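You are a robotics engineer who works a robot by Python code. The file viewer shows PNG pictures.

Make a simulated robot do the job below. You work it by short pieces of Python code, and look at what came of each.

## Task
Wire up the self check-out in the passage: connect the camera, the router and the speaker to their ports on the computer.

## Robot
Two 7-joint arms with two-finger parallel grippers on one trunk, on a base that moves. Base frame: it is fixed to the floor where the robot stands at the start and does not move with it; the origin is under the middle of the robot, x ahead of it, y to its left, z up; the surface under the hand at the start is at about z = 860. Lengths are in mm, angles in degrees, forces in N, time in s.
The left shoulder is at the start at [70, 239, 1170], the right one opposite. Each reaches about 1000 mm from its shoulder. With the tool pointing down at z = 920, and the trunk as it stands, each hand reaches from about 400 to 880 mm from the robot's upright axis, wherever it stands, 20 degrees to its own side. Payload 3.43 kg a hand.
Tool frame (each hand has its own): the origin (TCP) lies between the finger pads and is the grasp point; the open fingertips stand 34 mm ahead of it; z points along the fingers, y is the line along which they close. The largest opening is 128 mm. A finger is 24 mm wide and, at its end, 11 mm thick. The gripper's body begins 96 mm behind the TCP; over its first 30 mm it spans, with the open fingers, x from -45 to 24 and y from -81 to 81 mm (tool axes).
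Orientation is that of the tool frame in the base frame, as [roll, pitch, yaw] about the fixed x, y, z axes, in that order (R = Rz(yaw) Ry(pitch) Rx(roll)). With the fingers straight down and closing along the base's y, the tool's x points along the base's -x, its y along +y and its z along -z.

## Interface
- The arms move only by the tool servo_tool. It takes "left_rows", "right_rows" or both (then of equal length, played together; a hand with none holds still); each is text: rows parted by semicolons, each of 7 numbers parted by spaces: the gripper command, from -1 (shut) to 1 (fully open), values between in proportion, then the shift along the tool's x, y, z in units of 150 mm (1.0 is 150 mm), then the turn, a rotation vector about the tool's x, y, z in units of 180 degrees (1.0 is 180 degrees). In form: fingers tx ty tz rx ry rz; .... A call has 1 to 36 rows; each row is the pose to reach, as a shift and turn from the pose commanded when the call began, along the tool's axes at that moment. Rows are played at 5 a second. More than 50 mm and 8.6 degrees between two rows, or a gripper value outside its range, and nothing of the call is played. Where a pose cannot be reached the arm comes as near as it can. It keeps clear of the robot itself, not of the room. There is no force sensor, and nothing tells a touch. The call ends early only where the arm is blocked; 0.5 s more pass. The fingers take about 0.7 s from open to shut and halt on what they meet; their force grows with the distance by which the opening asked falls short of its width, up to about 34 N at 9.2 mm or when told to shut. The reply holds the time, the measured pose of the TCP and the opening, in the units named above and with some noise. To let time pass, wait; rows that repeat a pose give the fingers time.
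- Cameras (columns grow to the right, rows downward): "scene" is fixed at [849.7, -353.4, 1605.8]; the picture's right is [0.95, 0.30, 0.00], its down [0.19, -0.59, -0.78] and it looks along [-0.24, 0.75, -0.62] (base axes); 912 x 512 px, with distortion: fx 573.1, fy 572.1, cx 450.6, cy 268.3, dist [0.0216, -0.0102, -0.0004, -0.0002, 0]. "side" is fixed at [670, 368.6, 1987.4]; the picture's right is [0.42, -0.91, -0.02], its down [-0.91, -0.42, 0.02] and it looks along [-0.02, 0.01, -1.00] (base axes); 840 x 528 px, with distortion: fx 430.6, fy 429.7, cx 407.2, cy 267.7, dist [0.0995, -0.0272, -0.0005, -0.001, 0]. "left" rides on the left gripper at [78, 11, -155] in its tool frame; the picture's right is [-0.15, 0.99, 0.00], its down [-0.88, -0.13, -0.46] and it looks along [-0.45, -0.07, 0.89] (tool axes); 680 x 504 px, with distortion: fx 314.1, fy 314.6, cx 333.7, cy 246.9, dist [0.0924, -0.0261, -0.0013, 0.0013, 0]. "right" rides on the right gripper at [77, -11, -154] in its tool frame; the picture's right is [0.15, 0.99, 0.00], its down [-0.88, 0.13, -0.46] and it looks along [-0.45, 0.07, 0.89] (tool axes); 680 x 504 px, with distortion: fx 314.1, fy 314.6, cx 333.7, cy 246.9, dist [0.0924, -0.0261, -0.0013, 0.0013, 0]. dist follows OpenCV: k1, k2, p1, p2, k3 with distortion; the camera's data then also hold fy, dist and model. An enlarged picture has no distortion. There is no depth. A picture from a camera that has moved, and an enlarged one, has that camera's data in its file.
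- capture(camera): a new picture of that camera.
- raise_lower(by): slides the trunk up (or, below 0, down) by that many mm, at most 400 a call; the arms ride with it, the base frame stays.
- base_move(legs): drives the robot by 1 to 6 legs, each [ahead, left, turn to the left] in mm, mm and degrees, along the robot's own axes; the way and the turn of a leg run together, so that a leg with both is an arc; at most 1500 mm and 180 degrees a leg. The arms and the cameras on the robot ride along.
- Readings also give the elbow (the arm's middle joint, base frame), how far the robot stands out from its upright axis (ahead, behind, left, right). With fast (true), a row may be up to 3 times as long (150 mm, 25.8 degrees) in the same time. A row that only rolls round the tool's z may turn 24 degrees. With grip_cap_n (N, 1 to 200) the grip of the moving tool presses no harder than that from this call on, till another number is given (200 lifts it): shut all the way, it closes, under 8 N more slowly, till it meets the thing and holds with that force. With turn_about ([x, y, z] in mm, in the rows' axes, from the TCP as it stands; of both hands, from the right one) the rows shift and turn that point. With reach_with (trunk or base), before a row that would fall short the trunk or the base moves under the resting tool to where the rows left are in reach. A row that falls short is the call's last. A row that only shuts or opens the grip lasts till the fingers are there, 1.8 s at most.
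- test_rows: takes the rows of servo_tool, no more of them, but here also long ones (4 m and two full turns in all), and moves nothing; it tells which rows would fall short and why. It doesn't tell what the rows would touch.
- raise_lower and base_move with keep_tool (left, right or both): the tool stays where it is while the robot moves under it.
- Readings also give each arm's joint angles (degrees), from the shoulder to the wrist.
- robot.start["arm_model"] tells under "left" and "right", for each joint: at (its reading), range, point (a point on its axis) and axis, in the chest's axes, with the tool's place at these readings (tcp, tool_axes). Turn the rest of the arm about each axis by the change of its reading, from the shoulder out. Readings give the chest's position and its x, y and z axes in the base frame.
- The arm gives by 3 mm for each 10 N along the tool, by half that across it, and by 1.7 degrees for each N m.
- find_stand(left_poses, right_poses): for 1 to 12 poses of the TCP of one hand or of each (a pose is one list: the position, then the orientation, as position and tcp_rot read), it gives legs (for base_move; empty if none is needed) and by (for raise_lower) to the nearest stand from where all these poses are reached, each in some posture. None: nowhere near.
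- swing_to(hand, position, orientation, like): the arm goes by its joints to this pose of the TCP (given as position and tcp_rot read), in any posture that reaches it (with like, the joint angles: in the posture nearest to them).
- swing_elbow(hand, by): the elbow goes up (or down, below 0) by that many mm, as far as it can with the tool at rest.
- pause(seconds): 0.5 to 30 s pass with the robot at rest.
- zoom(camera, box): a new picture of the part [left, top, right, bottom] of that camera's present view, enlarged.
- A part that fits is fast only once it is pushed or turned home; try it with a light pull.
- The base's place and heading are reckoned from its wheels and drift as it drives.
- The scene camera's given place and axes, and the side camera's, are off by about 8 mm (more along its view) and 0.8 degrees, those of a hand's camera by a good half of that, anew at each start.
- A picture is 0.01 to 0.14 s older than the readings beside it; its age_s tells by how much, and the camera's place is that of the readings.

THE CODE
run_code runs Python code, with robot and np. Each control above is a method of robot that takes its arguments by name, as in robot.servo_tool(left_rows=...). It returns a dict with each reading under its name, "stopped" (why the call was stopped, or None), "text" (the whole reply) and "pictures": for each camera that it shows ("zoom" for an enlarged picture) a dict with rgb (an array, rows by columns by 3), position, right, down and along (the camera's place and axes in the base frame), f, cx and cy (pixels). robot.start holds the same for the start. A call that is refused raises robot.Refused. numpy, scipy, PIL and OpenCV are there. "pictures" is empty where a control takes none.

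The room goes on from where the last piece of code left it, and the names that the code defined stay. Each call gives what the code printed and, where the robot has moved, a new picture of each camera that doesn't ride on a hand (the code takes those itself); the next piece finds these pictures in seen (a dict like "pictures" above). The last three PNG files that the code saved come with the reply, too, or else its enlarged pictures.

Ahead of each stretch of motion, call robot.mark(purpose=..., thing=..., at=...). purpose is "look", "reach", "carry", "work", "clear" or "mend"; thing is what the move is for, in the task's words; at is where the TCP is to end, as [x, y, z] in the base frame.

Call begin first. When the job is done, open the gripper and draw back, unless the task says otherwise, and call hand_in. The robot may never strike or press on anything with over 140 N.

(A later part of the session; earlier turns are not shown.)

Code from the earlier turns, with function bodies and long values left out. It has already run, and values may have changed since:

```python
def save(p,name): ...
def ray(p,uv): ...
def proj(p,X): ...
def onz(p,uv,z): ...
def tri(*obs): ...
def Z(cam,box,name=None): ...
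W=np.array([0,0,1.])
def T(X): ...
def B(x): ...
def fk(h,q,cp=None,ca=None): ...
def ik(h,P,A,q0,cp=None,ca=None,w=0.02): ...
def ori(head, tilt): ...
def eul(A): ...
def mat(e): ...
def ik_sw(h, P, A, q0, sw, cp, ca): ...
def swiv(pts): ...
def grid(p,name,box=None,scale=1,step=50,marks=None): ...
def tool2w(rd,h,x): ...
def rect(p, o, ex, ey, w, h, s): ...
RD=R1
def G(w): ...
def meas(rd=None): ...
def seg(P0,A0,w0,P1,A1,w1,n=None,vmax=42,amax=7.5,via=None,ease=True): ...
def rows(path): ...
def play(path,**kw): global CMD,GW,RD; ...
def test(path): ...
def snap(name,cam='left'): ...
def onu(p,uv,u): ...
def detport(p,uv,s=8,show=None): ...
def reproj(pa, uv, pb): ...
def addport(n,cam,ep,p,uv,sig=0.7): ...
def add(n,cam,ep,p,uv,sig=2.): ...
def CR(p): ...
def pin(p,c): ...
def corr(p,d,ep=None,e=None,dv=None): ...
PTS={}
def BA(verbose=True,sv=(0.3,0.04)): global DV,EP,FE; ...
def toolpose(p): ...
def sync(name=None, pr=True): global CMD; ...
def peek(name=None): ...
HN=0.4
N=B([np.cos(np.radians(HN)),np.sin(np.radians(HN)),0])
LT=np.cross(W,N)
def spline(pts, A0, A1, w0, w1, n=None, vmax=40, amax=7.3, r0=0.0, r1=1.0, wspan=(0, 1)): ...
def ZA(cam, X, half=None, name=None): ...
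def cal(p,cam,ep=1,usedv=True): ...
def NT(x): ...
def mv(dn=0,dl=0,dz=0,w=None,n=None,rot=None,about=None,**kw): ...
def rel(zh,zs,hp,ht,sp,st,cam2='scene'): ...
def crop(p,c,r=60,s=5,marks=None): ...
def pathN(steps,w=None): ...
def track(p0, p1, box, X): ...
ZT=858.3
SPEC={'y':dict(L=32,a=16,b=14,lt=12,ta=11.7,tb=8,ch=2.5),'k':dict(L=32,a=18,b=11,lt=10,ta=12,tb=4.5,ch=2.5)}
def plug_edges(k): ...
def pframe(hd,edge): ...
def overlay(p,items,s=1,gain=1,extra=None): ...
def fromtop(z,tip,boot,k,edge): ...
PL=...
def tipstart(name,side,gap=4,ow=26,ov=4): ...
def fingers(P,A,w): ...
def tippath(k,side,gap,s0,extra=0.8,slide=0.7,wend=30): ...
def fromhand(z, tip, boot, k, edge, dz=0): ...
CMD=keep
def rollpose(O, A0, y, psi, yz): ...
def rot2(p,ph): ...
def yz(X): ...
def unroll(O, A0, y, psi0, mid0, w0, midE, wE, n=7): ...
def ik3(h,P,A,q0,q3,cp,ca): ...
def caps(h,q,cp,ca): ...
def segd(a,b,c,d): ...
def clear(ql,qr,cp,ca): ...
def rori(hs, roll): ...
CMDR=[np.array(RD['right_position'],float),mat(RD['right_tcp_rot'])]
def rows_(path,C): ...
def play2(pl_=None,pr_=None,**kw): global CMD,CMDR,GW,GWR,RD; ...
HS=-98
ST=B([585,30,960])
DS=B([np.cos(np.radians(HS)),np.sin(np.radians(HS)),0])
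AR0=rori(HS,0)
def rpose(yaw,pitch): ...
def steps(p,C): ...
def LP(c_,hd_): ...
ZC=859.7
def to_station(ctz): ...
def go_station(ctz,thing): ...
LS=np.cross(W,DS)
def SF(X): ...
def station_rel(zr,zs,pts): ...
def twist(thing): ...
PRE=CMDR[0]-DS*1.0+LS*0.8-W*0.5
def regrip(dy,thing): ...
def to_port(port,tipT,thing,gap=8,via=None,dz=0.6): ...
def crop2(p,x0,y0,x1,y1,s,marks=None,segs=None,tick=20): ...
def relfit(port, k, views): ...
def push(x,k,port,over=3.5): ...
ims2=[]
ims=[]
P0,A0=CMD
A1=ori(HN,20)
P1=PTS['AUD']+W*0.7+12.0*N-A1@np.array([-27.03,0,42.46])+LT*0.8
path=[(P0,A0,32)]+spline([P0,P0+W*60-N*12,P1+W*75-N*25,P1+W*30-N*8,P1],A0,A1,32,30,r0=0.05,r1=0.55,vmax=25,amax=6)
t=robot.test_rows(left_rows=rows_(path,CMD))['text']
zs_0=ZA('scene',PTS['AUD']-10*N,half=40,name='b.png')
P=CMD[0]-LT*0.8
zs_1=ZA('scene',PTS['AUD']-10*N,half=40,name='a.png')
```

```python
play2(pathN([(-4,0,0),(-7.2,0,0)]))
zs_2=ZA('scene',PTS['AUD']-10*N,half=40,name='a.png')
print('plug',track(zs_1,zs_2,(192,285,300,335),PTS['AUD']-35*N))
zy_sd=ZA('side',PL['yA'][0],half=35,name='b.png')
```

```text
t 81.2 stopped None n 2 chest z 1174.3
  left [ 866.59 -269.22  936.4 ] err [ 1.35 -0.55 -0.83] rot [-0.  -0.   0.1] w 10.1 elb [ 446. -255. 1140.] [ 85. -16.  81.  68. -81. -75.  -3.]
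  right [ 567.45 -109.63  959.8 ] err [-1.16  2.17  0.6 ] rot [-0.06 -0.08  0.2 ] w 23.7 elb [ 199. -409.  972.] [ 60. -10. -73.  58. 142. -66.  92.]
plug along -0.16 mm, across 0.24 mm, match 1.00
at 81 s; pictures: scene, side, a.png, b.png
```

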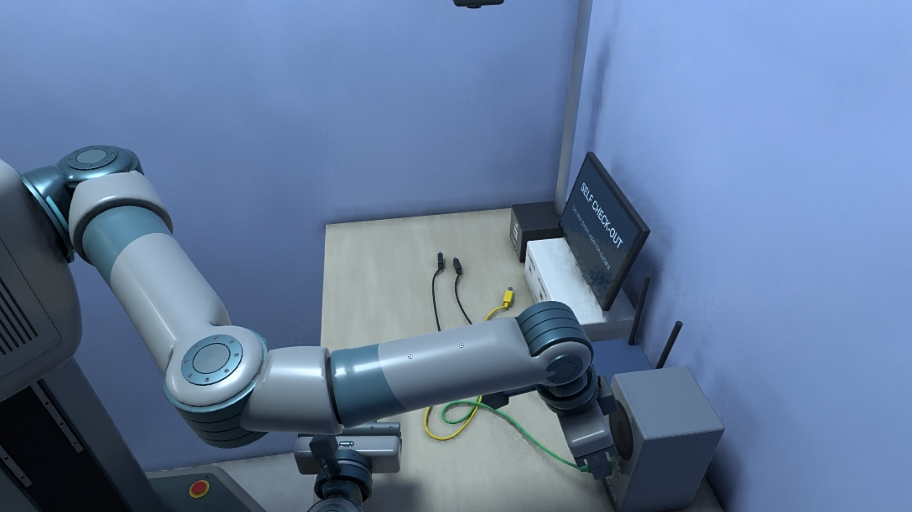

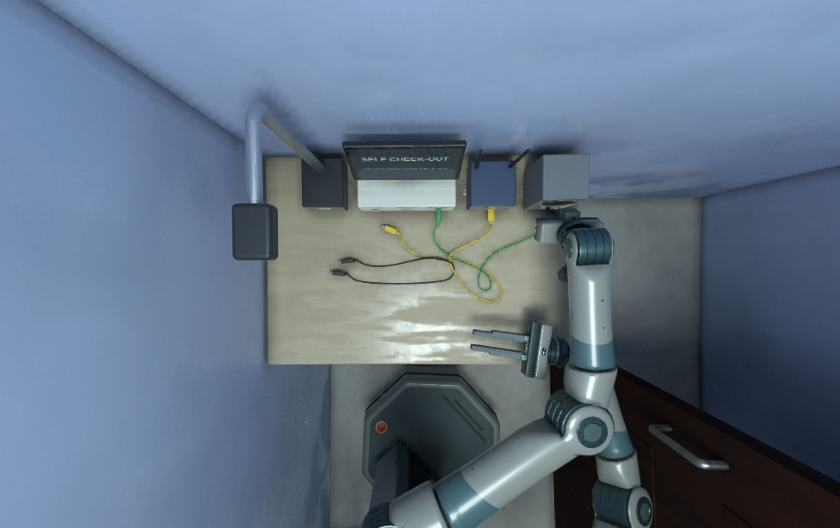

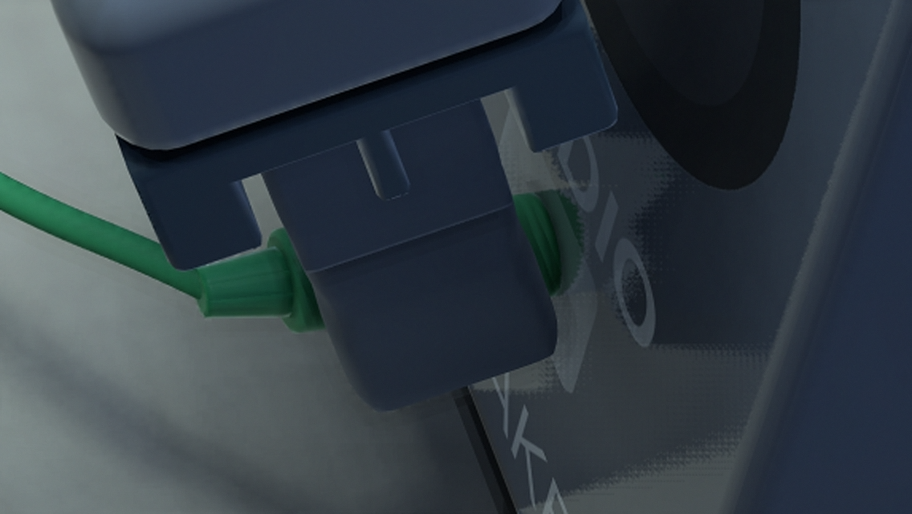

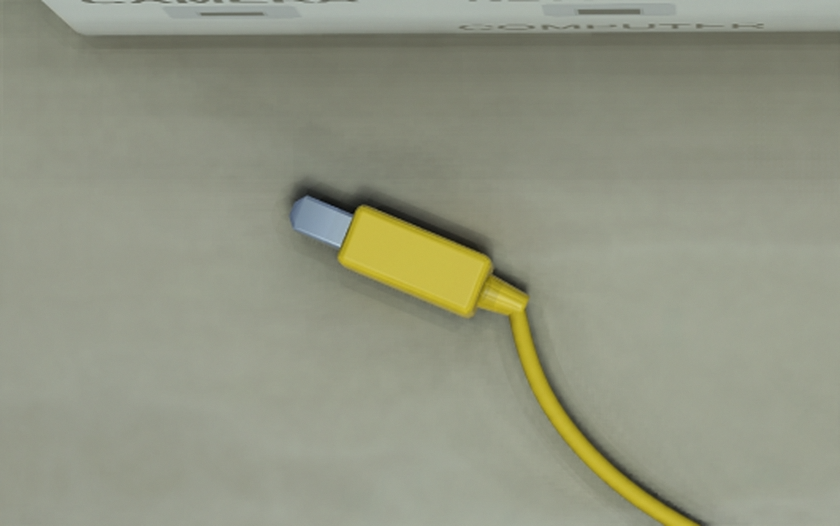

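```python
SPEC['y'].update(L=32,lt=13.3,ch=2.0)
PL['yA']=fromtop(zy_sd,(291,211),(524,306),'y',1)
def go_grasp(name,via,thing,relthing,r0=0.1,r1=0.8,ow=30):
    c,hd=PL[name];A1=ori(hd,0);P1=c+A1[:,0]*1.0;P1[2]=ZC+2.2+34;P0,A0=CMD
    path=spline([P0,P0+W*70-N*25,*via,P1+W*110,P1+W*55,P1],A0,A1,ow,ow,r0=r0,r1=r1,vmax=40)
    print(steps(path,CMD));t=robot.test_rows(left_rows=rows_(path,CMD))['text'];assert t=='every row is in reach',t
    robot.mark(purpose='clear',thing=relthing,at=(P0+W*30-N*8).tolist())
    play2([(P0,A0,ow)])
    robot.mark(purpose='reach',thing=thing,at=P1.tolist())
    play2(path)
go_grasp('yA',[B([790,-80,1030])],'network cable, second plug','speaker cable plug in the AUDIO port')
p=peek('h18');zh=Z('left',[275,150,395,295],'a.png')
ims=[]
for n in ('LAN','AUD'):
    g=ZA('side',PTS[n]-5*N,half=20);ims.append(rect(cal(g,'side'),PTS[n]-3*N,-LT,N,36,24,16))
save(np.hstack(ims),'b.png')
```

```text
y len 55.3 [841.56 125.01 866.3 ] 67.9
(np.float64(34.59792823747025), np.float64(7.219895163585769))
t 81.8 stopped None n 1 chest z 1174.1
  left [ 866.06 -267.99  936.4 ] err [ 0.82  0.69 -0.83] rot [-0.  -0.   0.1] w 30.1 elb [ 443. -252. 1137.] [ 85. -16.  81.  68. -81. -75.  -3.]
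  right [ 566.82 -109.56  960.6 ] err [-1.79  2.24  1.4 ] rot [-0.11 -0.17 -0.  ] w 23.7 elb [ 198. -408.  976.] [ 60. -10. -73.  58. 142. -66.  91.]
t 85.7 stopped None n 18 chest z 1171.7
  left [841.86 124.02 895.  ] err [ 0.67 -0.07 -0.9 ] rot [0.04 0.09 0.02] w 30.1 elb [ 592. -109. 1141.] [ 86.  12.  91.  84. -86. -89.  19.]
  right [ 567.04 -109.33  960.5 ] err [-1.57  2.47  1.3 ] rot [-0.12 -0.16  0.1 ] w 23.7 elb [ 196. -409.  971.] [ 60. -10. -73.  58. 142. -66.  92.]
cam-pose minus cmd (T) [-0.48  1.01 -0.74] [ 0.09  0.07 -0.02]
at 86 s; pictures: scene, side, a.png, b.png
```

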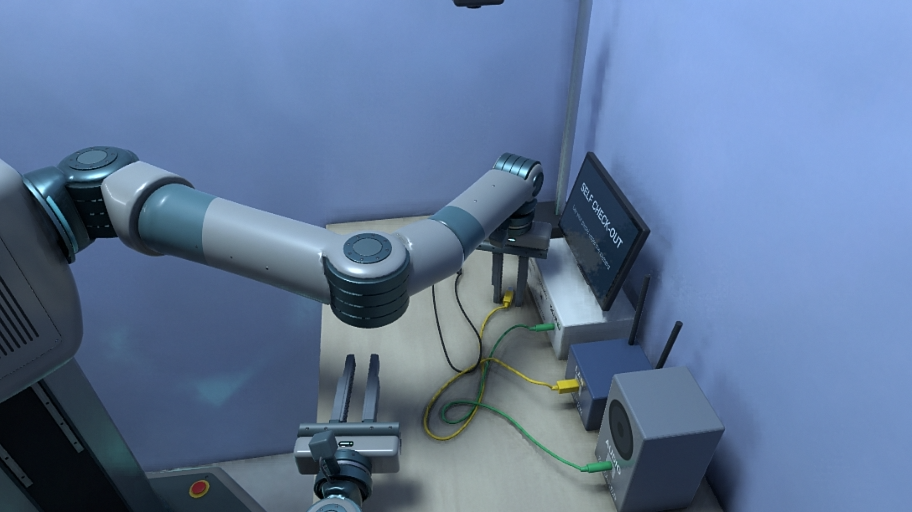

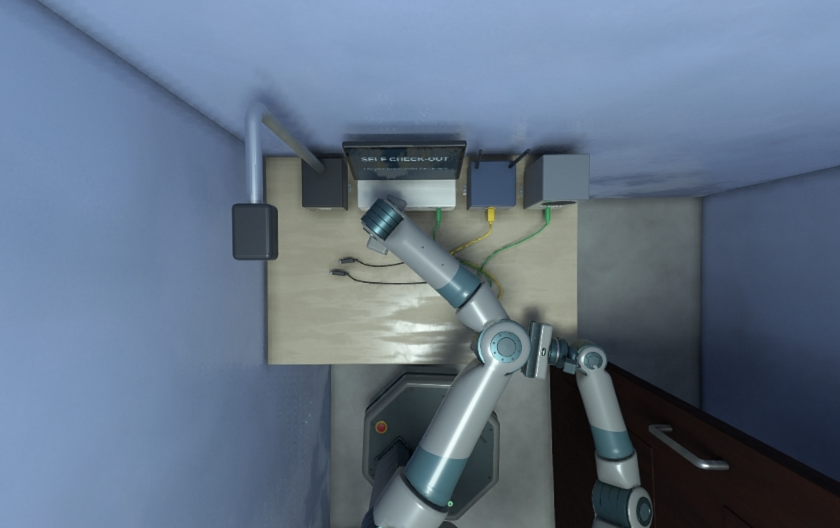

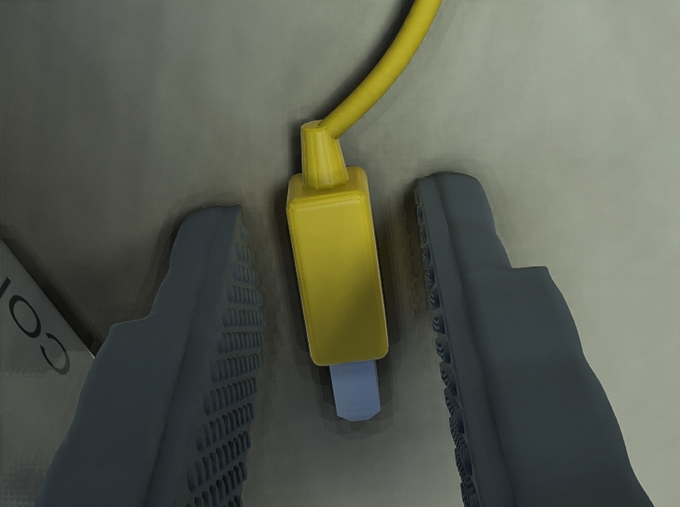

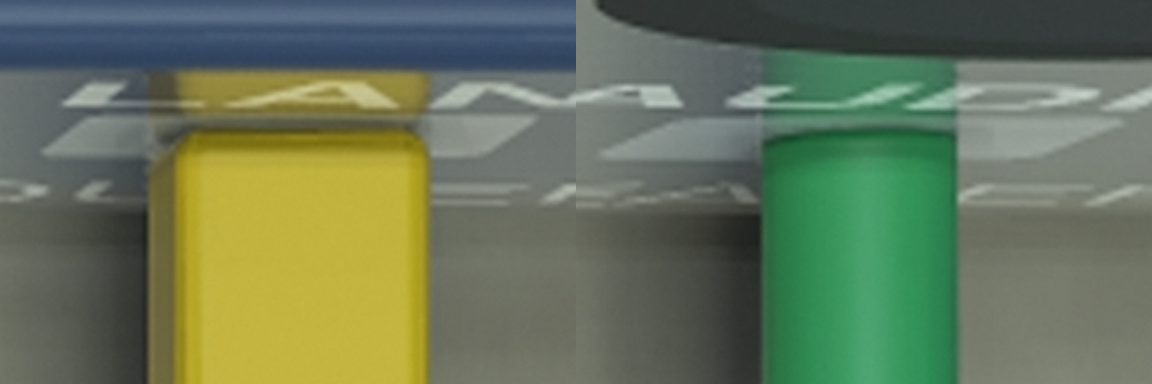

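```python
PRE0=PRE.copy()
def go_station(ctz,thing,short=1.0):
    As=ori(HS,0);Ps=ST+W*ctz-DS*1;P0,A0=CMD
    hd0=np.degrees(np.arctan2(T(-A0[:,0])[1],T(-A0[:,0])[0]));n=int(np.ceil((hd0-HS)/8.2/0.82))
    pp=spline([P0,P0+W*100,Ps+B([90,70,15]),Ps+B([10,45,0]),Ps],A0,A0,0,0,n=n)
    t=np.arange(1,n+1)/n;f=np.cumsum(np.clip(np.minimum((t-0.06)/.12,(1.02-t)/.12),0,1));f/=f[-1]
    pp=[(P,ori(hd0+(HS-hd0)*fi,0),0) for (P,_,_),fi in zip(pp,f)]
    pr_=[(CMDR[0],CMDR[1],24)]*(n-3)+seg(*CMDR,24,PRE0+DS*short,AR0,24,n=6)
    pp+=[pp[-1]]*(len(pr_)-n);print(len(pp),steps(pp,CMD))
    t=robot.test_rows(left_rows=rows_(pp,CMD),right_rows=rows_(pr_,CMDR))['text'];assert t=='every row is in reach',t
    robot.mark(purpose='carry',thing=thing+' to the right hand',at=Ps.tolist())
    play2(pp,pr_)
play2([(CMD[0],CMD[1],0)])
assert 11<RD['left_width']<15
go_station(28.2,'network cable, second plug')
zr=Z('right',[280,170,400,260],'a.png');zl=Z('left',[280,185,400,275],'b.png');zs=ZA('scene',ST+DS*20,half=45,name='c.png')
```

```text
t 86.3 stopped None n 1 chest z 1171.7
  left [842.3  124.03 895.2 ] err [ 1.12 -0.05 -0.7 ] rot [0.08 0.19 0.02] w 12.6 elb [ 591. -105. 1140.] [ 86.  12.  91.  84. -86. -89.  19.]
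  right [ 567.04 -109.33  960.6 ] err [-1.57  2.47  1.4 ] rot [-0.06 -0.08  0.1 ] w 23.7 elb [ 196. -409.  971.] [ 60. -10. -73.  58. 142. -66.  92.]
28 (np.float64(16.985490065089017), np.float64(7.899233133487512))
t 92.4 stopped None n 28 chest z 1175.0
  left [584.12  30.39 986.2 ] err [-1.02 -0.6  -2.  ] rot [-0.1   0.01 -0.  ] w 12.5 elb [ 424. -265. 1217.] [  96.  -19.   86.  134.  -98.  -91. -166.]
  right [578.02 -21.43 959.3 ] err [-2.97  2.24  0.1 ] rot [-0.05 -0.09  0.2 ] w 23.7 elb [ 221. -360.  970.] [ 58. -17. -74.  58. 139. -60.  93.]
at 92 s; pictures: scene, side, a.png, b.png, c.png
```

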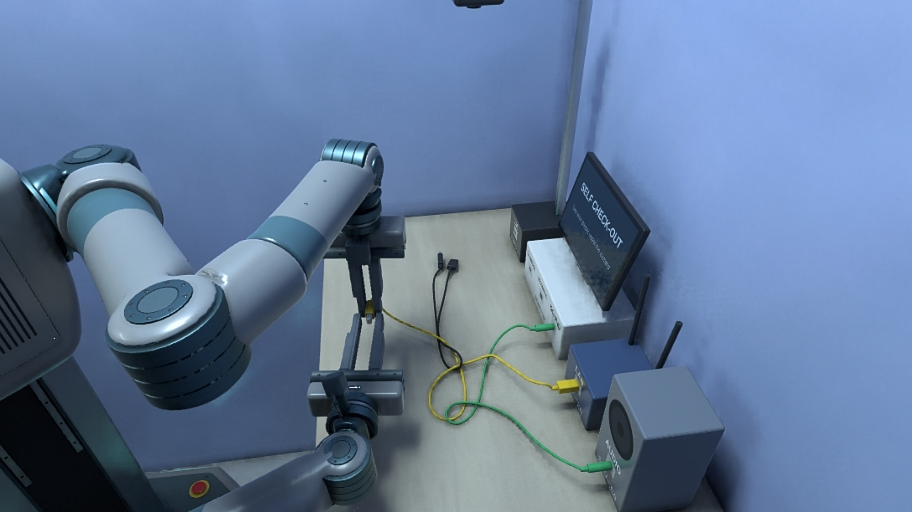

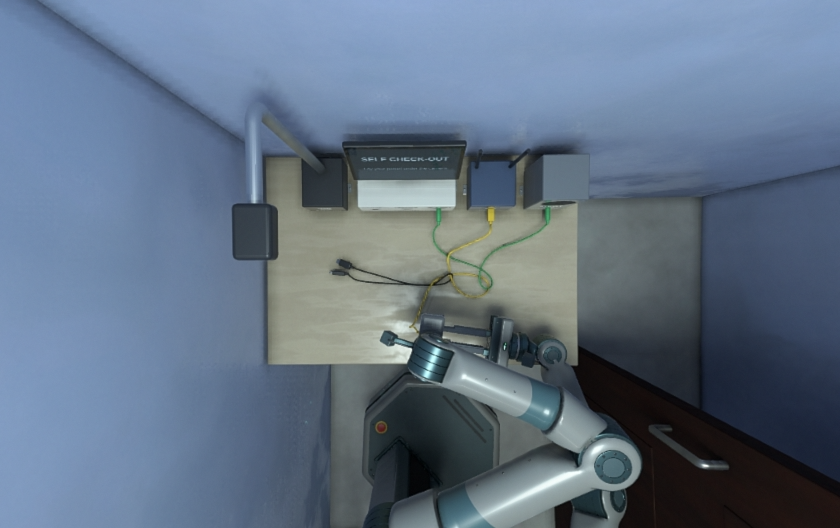

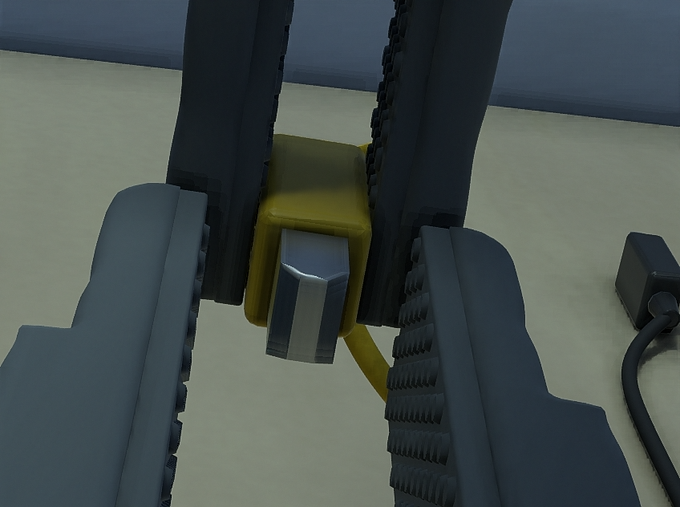

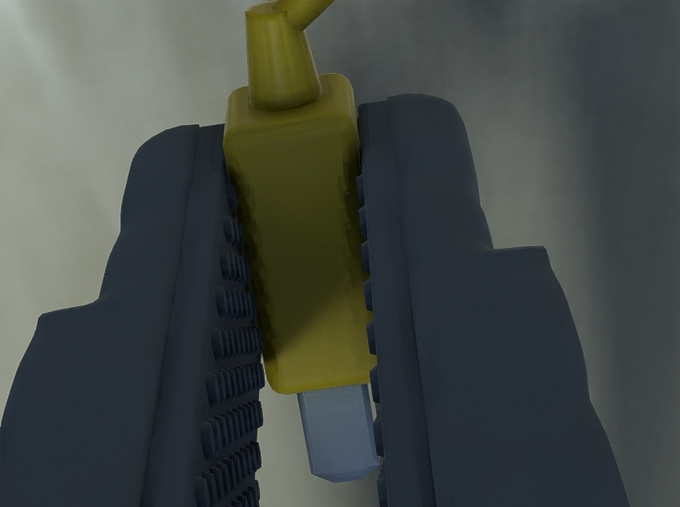

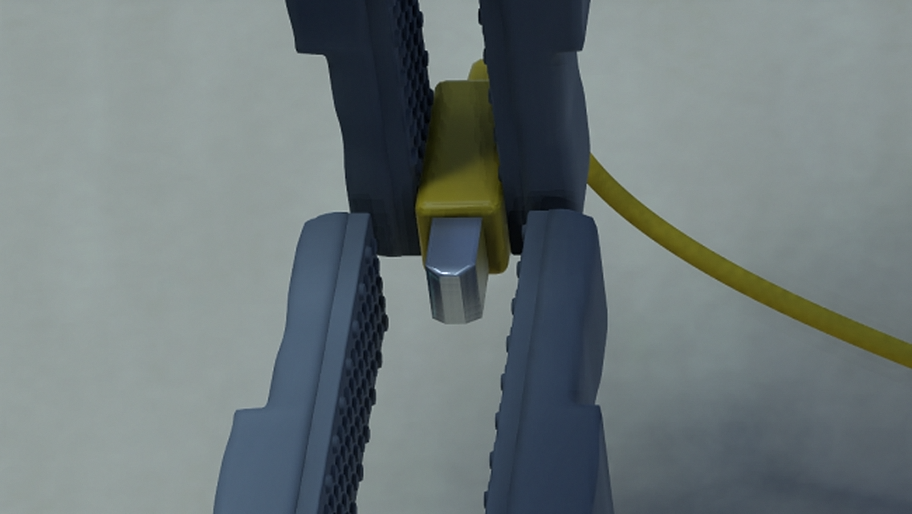

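```python
x=station_rel(zr,zs,[('r1',(208,194),(370,214)),('r2',(422,226),(527,211)),('tf',(312,280),(451,272)),('tb',(299,363),(454,322))])
def pinch_turn(x,depth,thing,wr=(3,9)):
    global PRE
    assert abs(x[1])<3 and abs(x[2])<3.5 and abs(depth-x[0])<4
    PRE=CMDR[0]-DS*(depth-x[0])+LS*x[1]+W*x[2]
    robot.mark(purpose='reach',thing='tongue of the '+thing+' (right hand)',at=PRE.tolist())
    play2(None,[(PRE,AR0,17),(PRE,AR0,0)])
    assert wr[0]<RD['right_width']<wr[1]
    twist(thing)
pinch_turn(x,9.6,'network cable plug')
zr=Z('right',[280,170,400,260],'a.png');zl=Z('left',[280,165,400,280],'b.png');zk=ZA('scene',(PL['kA'][0]+PL['kB'][0])/2,half=40,name='c.png')
```

```text
r1 [ 21.18 -12.07  10.53] [0.37, 0.37]
r2 [20.79 12.9  10.58] [0.44, 0.44]
tf [28.76  1.05  5.01] [0.28, 0.28]
tb [30.37  0.96 -4.56] [0.45, 0.45]
tongue front centre minus right fingertip centre [8.58 0.59 1.37]
t 93.2 stopped None n 2 chest z 1175.0
  left [584.92  31.89 989.3 ] err [-0.22  0.9   1.1 ] rot [-0.2   0.03  0.  ] w 12.5 elb [ 422. -266. 1220.] [  96.  -19.   86.  134.  -98.  -91. -166.]
  right [579.17 -21.08 959.7 ] err [-2.55  1.66 -0.87] rot [-0.3  -0.02  0.1 ] w 6.7 elb [ 223. -359.  968.] [ 58. -17. -74.  58. 139. -60.  93.]
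t 95.1 stopped None n 5 chest z 1172.0
  left [584.96  31.99 988.9 ] err [-0.18  1.    0.7 ] rot [-0.16  0.32 -0.  ] w 29.8 elb [ 420. -266. 1216.] [  96.  -19.   86.  134.  -98.  -91. -166.]
  right [579.54 -21.47 961.3 ] err [-2.18  1.27  0.73] rot [-0.1   0.01  0.2 ] w 6.7 elb [ 216. -336.  945.] [ 53. -19. -65.  57. 127. -64.   8.]
at 95 s; pictures: scene, side, a.png, b.png, c.png
```

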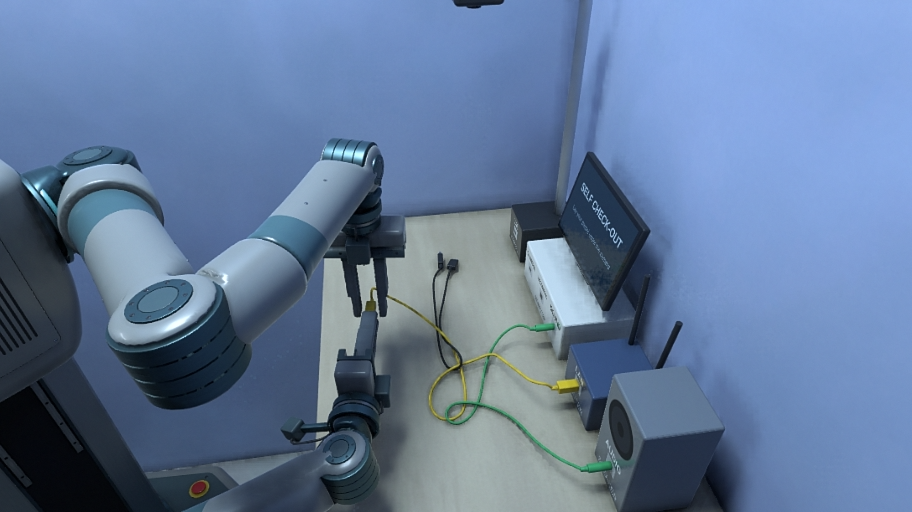

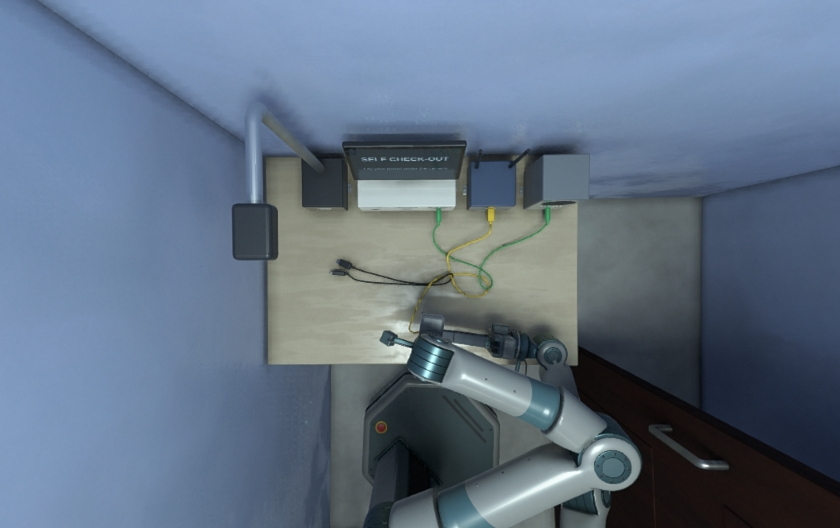

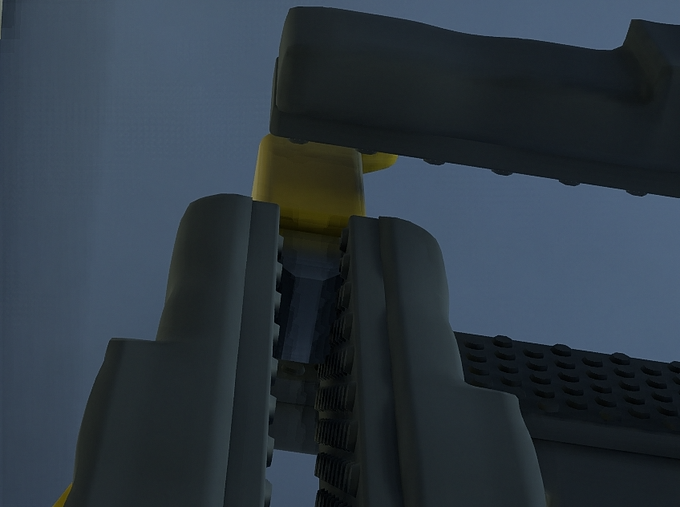

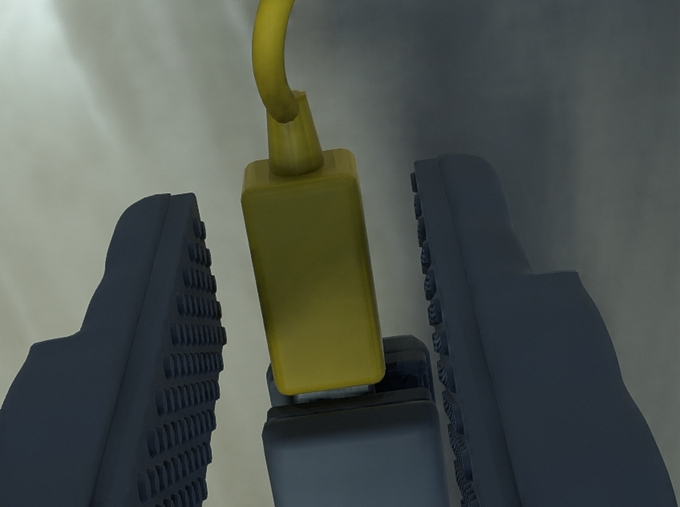

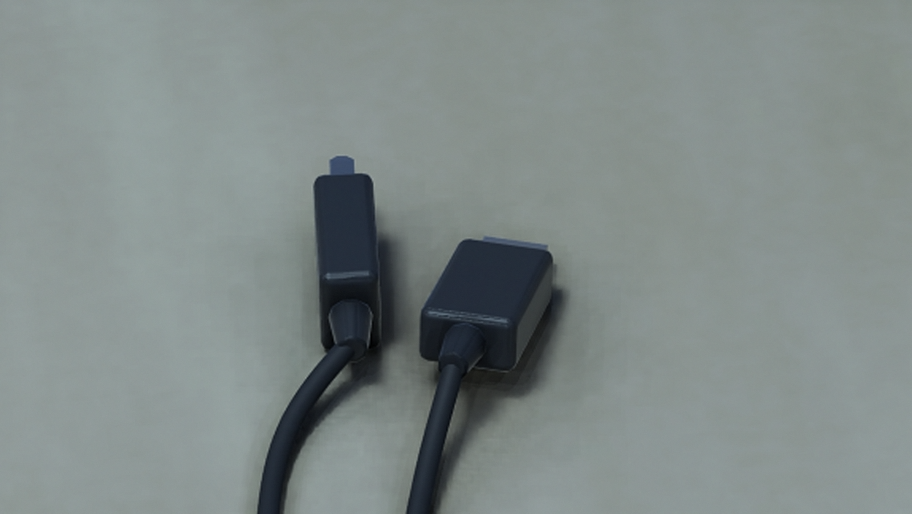

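```python
regrip(-0.3,'network cable, second plug')
assert 13<RD['left_width']<17
P0=CMD[0]
to_port('NET',(-30.5,0,27.2),'network cable plug to the NETWORK port of the computer',gap=4.5,via=[P0+B([90,40,15]),B([770,90,975])])
p=peek('h19');zh=Z('left',[300,215,390,300],'b.png');zs=ZA('scene',PTS['NET']-15*N,half=40,name='c.png')
zr=ZA('right',PTS['NET']-15*N,half=30,name='a.png')
```

```text
t 96.1 stopped None n 2 chest z 1172.0
  left [585.65  31.56 988.9 ] err [0.81 0.53 0.7 ] rot [-0.23 -0.17  0.  ] w 14.8 elb [ 420. -266. 1216.] [  96.  -19.   86.  134.  -98.  -91. -166.]
  right [579.59 -21.6  961.1 ] err [-2.13  1.13  0.53] rot [-0.01 -0.1   0.2 ] w 6.7 elb [ 216. -336.  945.] [ 53. -19. -65.  57. 127. -64.   8.]
(np.float64(18.733384663174654), np.float64(7.517188693659303)) (np.float64(13.999999999999991), np.float64(7.500000000000009))
t 101.1 stopped None n 22 chest z 1175.2
  left [856.5   80.13 931.9 ] err [ 0.16 -0.91 -1.2 ] rot [ 0.  -0.1  0. ] w 14.8 elb [ 583. -124. 1166.] [ 88.  10.  88.  80. -88. -91. -42.]
  right [ 566.71 -110.5   960.9 ] err [-2.48  1.36  0.33] rot [-0.08  0.06 -0.1 ] w 23.8 elb [ 200. -412.  979.] [ 60. -10. -74.  58. 143. -65.  91.]
cam-pose minus cmd (T) [ 2.09 -0.09 -0.54] [ 0.06 -0.13 -0.03]
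at 101 s; pictures: scene, side, b.png, c.png, a.png
```

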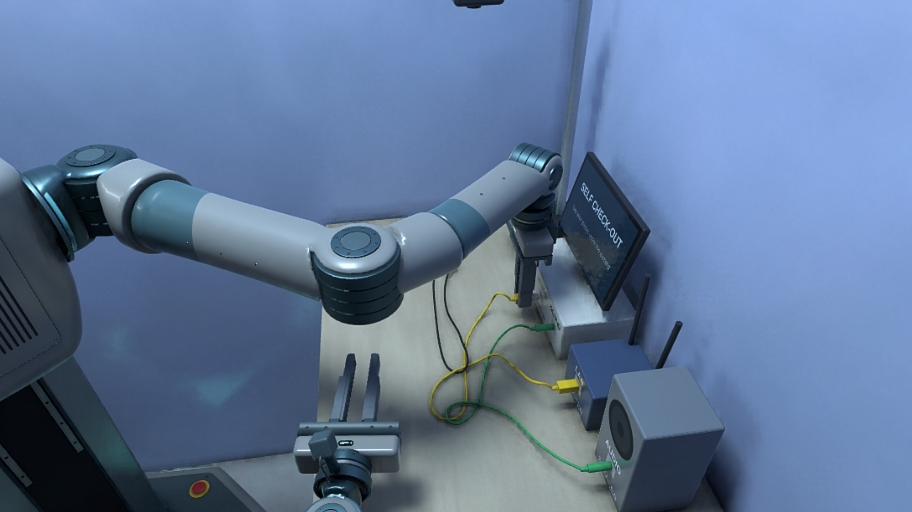

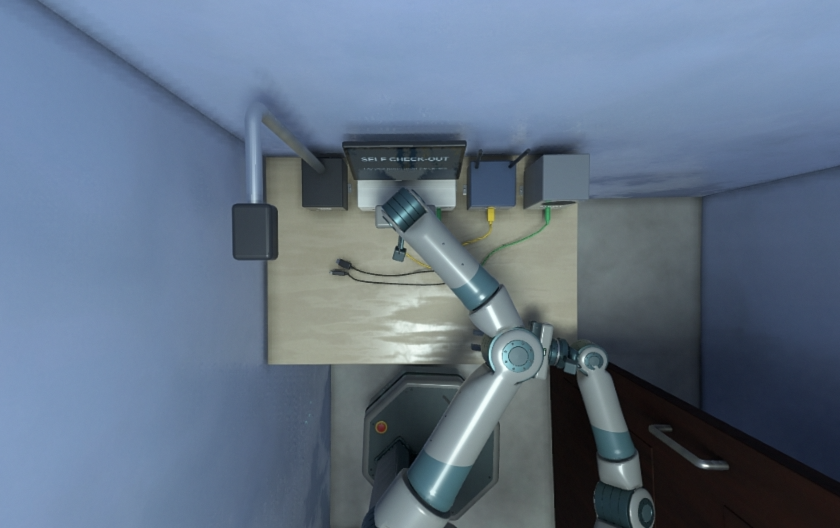

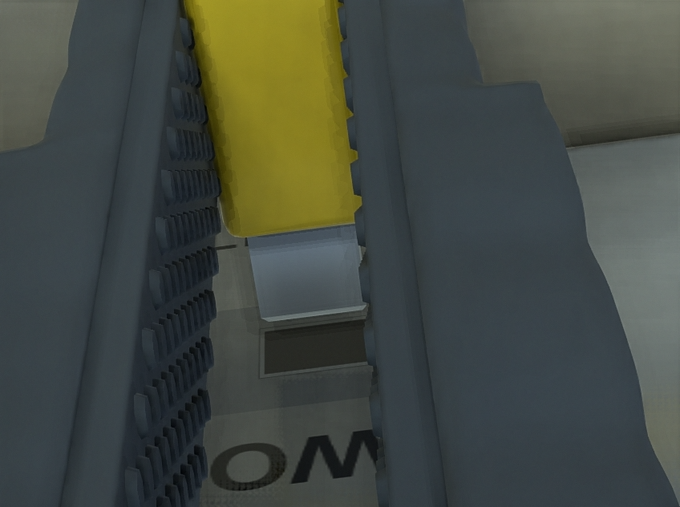

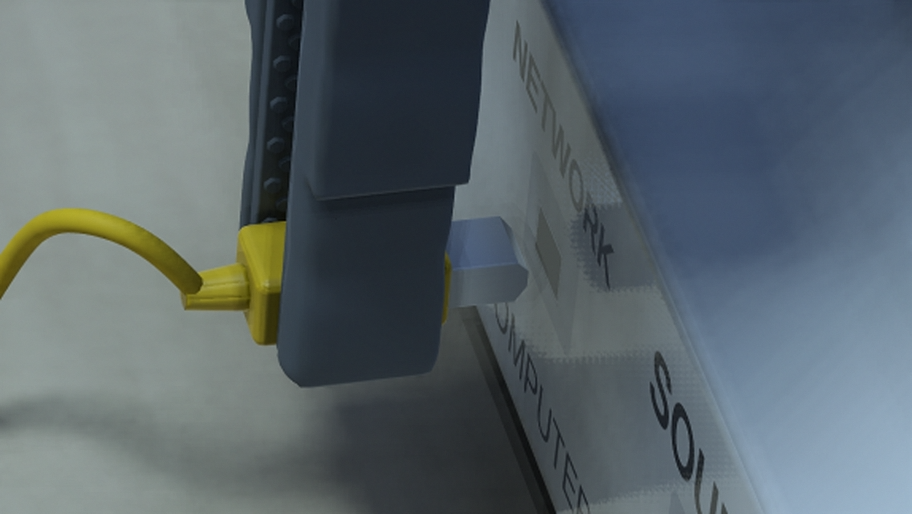

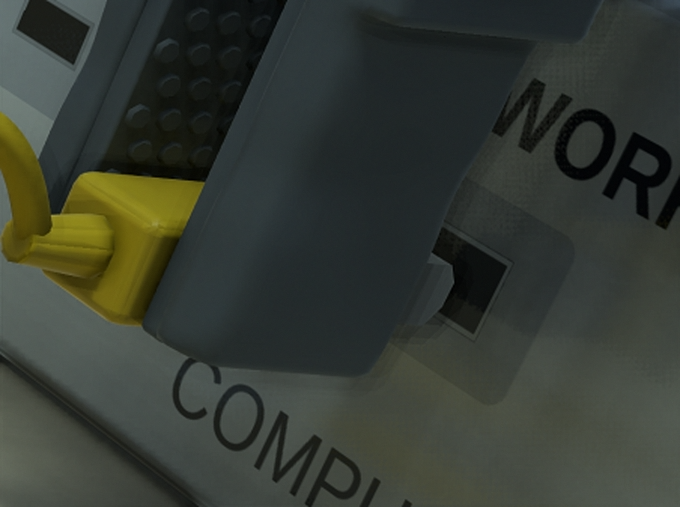

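```python
save(np.hstack([crop2(zh,230,260,390,400,4),crop2(zs,440,180,600,320,4)]),'a.png')
```

```text
at 101 s; pictures: a.png
```

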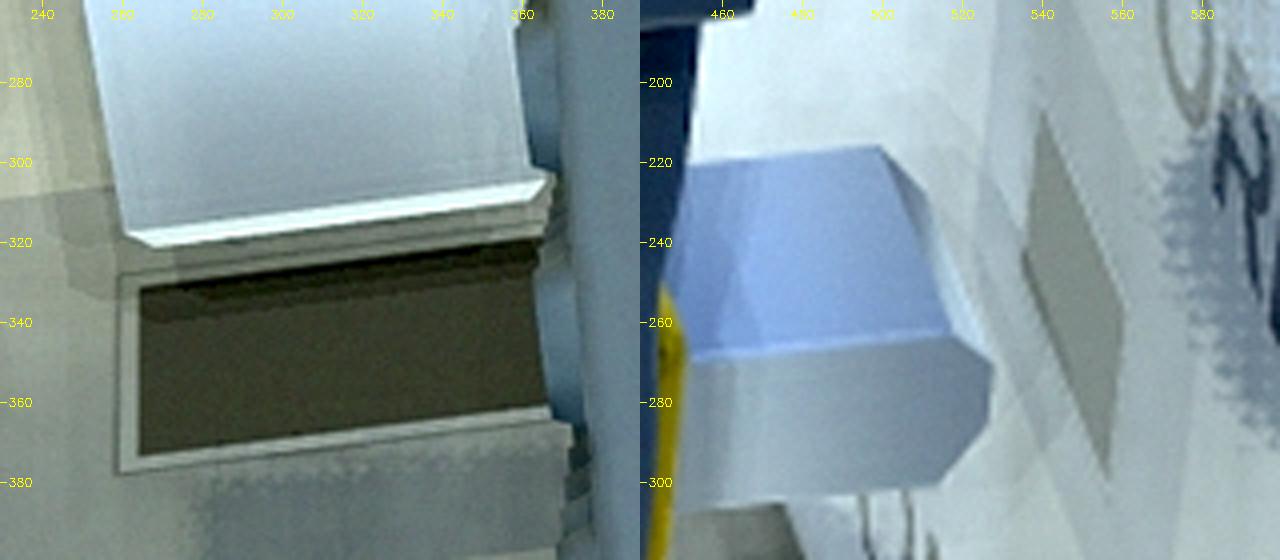

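```python
x=relfit('NET','y',[(zh,'left',{'bn':(264,331),'tn':(264,373)},{'tn':(259.5,317)}),
   (zs,'scene',{'tf':(540,207),'tn':(560.5,256.5),'bn':(556.5,297.5),'bf':(535,246)},{'tn':(517,263),'tf':(498.5,216),'bn':(513.5,300)})])
assert abs(x[1])<1.5 and abs(x[2])<1.5
def push(x,k,over=5.5):
    D=-x[0]+SPEC[k]['lt']-SPEC[k]['ch'];g=-x[0]-SPEC[k]['ch'];l_,z_=-x[1],-x[2]
    st=[g*.35,g*.8,g+2]+list(np.linspace(g+2,D+over,5)[1:]);print('travel to stop',D)
    play2(pathN([(a,l_,z_) for a in st]));return D
robot.mark(purpose='work',thing='network cable plug into the NETWORK port',at=(CMD[0]+18*N).tolist())
zs_pre=zs;D=push(x,'y')
zs_0=ZA('scene',PTS['NET']-15*N,half=40,name='a.png');zb_=Z('left',[305,215,385,285],'b.png')
print('plug',track(zs_pre,zs_0,(178,255,270,350),PTS['NET']-45*N))
```

```text
chamfer ring minus port (N,L,Z) [-6.96 -0.22 -0.17] res mm [-0.04 -0.15  0.14 -0.01  0.02 -0.15 -0.03  0.08]
travel to stop 18.258901301437763
t 103.1 stopped None n 7 chest z 1170.7
  left [875.37  81.87 933.3 ] err [-4.73  0.45  0.02] rot [ 0.09  0.9  -0.  ] w 14.8 elb [ 594. -102. 1170.] [ 90.  12.  90.  73. -90. -91. -39.]
  right [ 567.64 -110.16  963.1 ] err [-1.55  1.7   2.53] rot [-0.1   0.01 -0.3 ] w 23.8 elb [ 201. -411.  974.] [ 61. -10. -74.  58. 144. -66.  92.]
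plug along 18.41 mm, across -0.71 mm, match 0.98
at 103 s; pictures: scene, side, a.png, b.png
```

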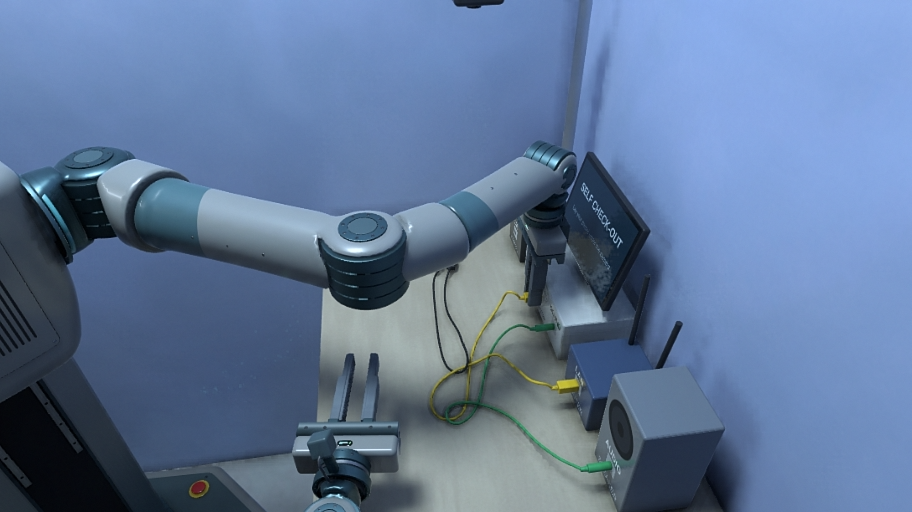

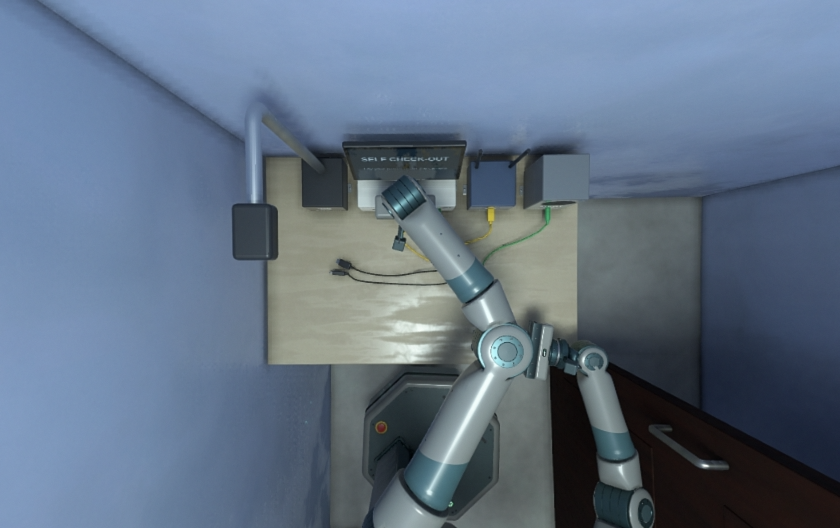

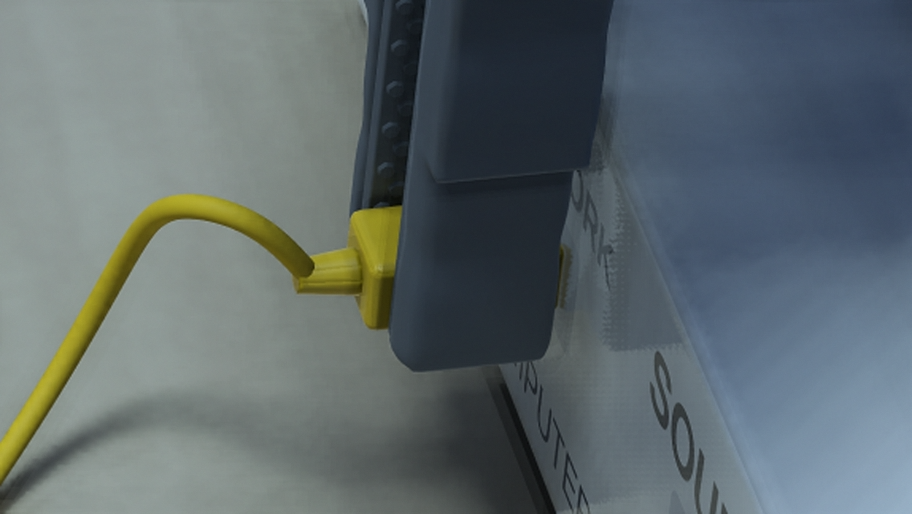

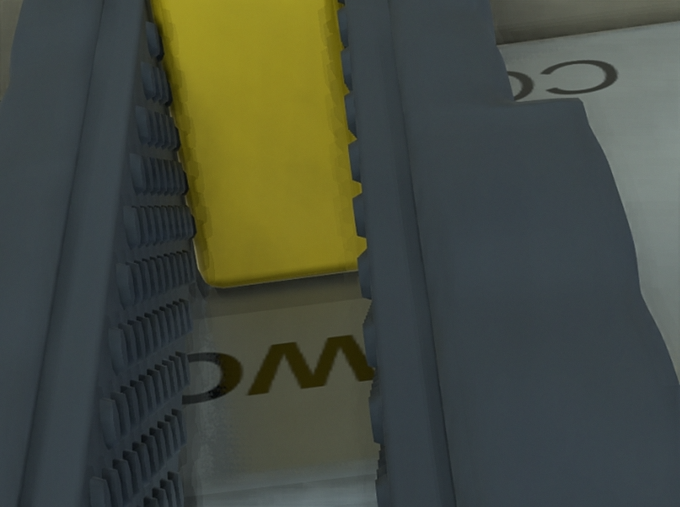

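```python
play2(pathN([(-3.8,0,0),(-6.6,0,0)]))
zs_1=ZA('scene',PTS['NET']-15*N,half=40)
print('plug',track(zs_0,zs_1,(290,240,385,335),PTS['NET']-35*N))
KC=B([738,250,866])
zk_sd=ZA('side',KC,half=30,name='a.png');zk_r=ZA('right',KC,half=28,name='b.png');pl0=snap('h20');save(pl0,'c.png')
```

```text
t 103.8 stopped None n 2 chest z 1170.1
  left [874.97  81.95 933.  ] err [ 1.47  0.57 -0.28] rot [-0.   0.1  0. ] w 14.8 elb [ 592. -108. 1168.] [ 90.  12.  90.  75. -90. -90. -40.]
  right [ 568.89 -111.28  961.3 ] err [-0.31  0.58  0.73] rot [-0.07  0.07 -0.  ] w 23.8 elb [ 201. -411.  977.] [ 61. -10. -74.  58. 144. -65.  92.]
plug along -0.12 mm, across 0.41 mm, match 0.99
at 104 s; pictures: scene, side, a.png, b.png, c.png
```

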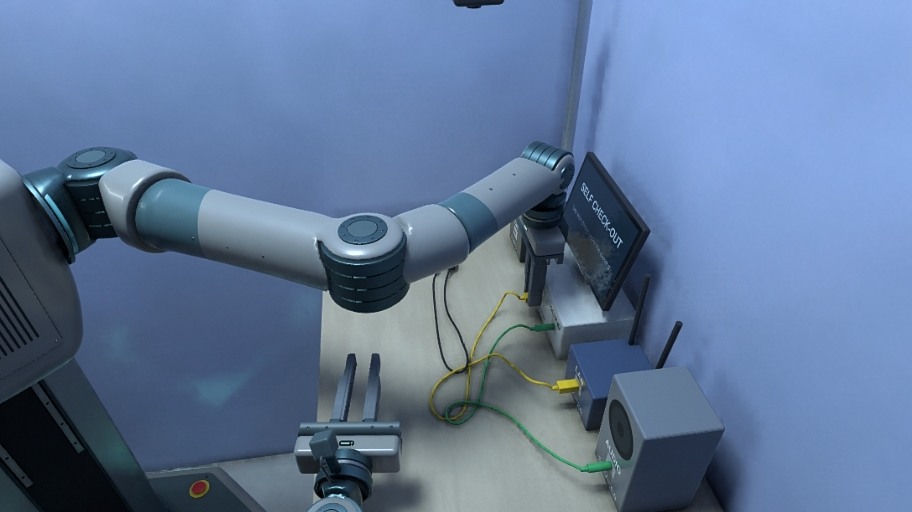

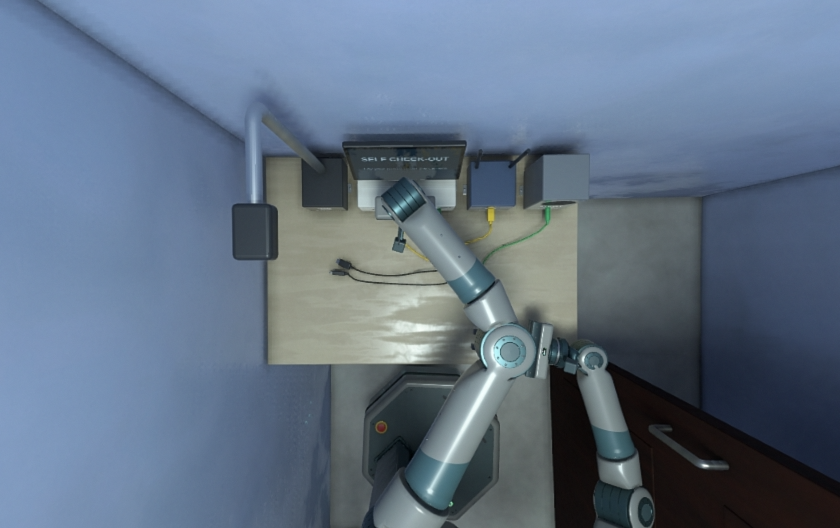

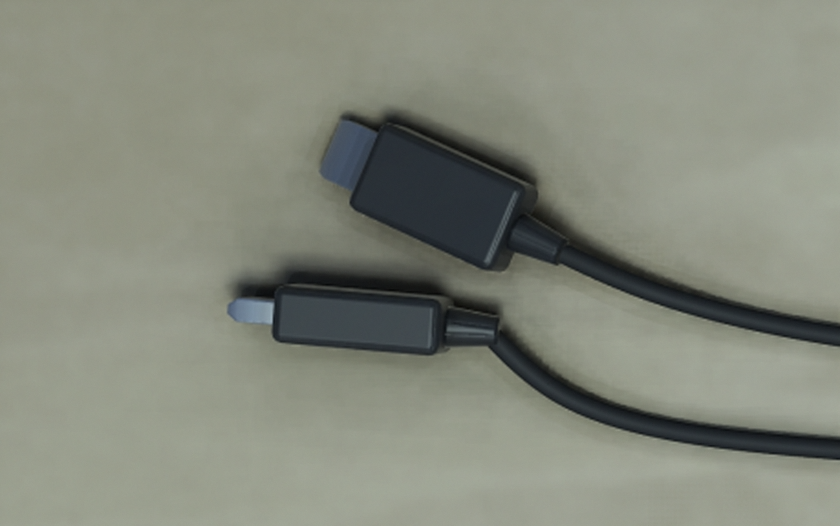

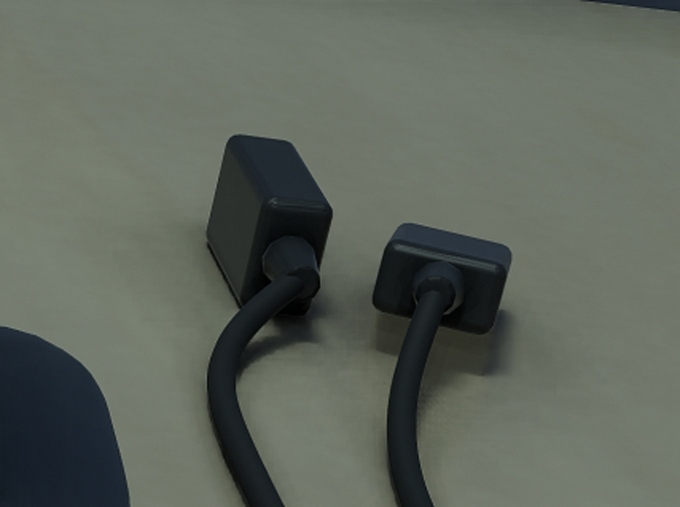

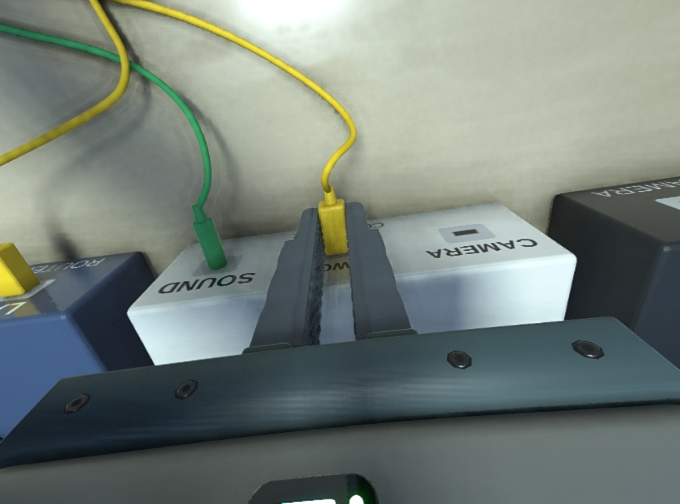

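```python
a,b=cal(zk_sd,'side'),cal(zk_r,'right');X={}
for n,u1,u2 in [('rl',(487,266),(391,244)),('rr',(525,186),(505,268)),('fl',(353,203),(403,226)),('fr',(386,125),(510,248)),('boot',(561,251),(434,297)),('B rear top',(437,326),(298,209)),('B front top',(277,312),(260,139)),('B boot',(497,331),(299,282))]:
    X[n],e=tri((a,u1),(b,u2));print(n,T(X[n]),e,round(X[n][2]-ZT,1))
ax=(X['fl']+X['fr']-X['rl']-X['rr'])/2;yy=(X['fl']+X['rl']-X['fr']-X['rr'])/2
print('len',np.linalg.norm(ax),'wid',np.linalg.norm(yy),'heading',np.degrees(np.arctan2(T(ax)[1],T(ax)[0])),'pitch',np.degrees(np.arcsin(ax[2]/np.linalg.norm(ax))),'roll',np.degrees(np.arcsin(yy[2]/np.linalg.norm(yy))))
ax/=np.linalg.norm(ax);yy-=ax*(yy@ax);yy/=np.linalg.norm(yy);RK=np.array([ax,yy,np.cross(ax,yy)]).T
cK=(X['fl']+X['fr']+X['rl']+X['rr'])/4-RK[:,2]*5.1;print(T(cK),cK[2]-ZT)
PL['kB']=fromtop(zk_sd,(227,309),(498,331),'k',1)
it=[('k',cK,RK),('k',PL['kB'][0],pframe(PL['kB'][1],1))]
save(overlay(a,it,1.5,1.5),'a.png');save(overlay(b,it,1.5,2),'b.png')
```

```text
rl [738.57 235.74 873.17] [0.6, 0.6] 14.9
rr [753.63 228.45 873.78] [0.45, 0.45] 15.5
fl [750.41 262.34 867.31] [0.62, 0.62] 9.0
fr [765.34 255.88 867.77] [0.66, 0.66] 9.5
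boot [741.37 222.03 870.62] [0.58, 0.58] 12.3
B rear top [727.1  245.22 873.81] [0.51, 0.51] 15.5
B front top [729.73 275.61 874.3 ] [0.54, 0.54] 16.0
B boot [725.99 234.97 866.29] [0.59, 0.59] 8.0
len 30.06268843111379 wid 16.49857881216082 heading 66.44852339799338 pitch -11.393472947436482 roll -1.8683475009435182
[751.72 244.62 865.51] 7.211924040928011
k len 52.1 [727.52 260.82 867.3 ] 85.5
at 104 s; pictures: a.png, b.png
```

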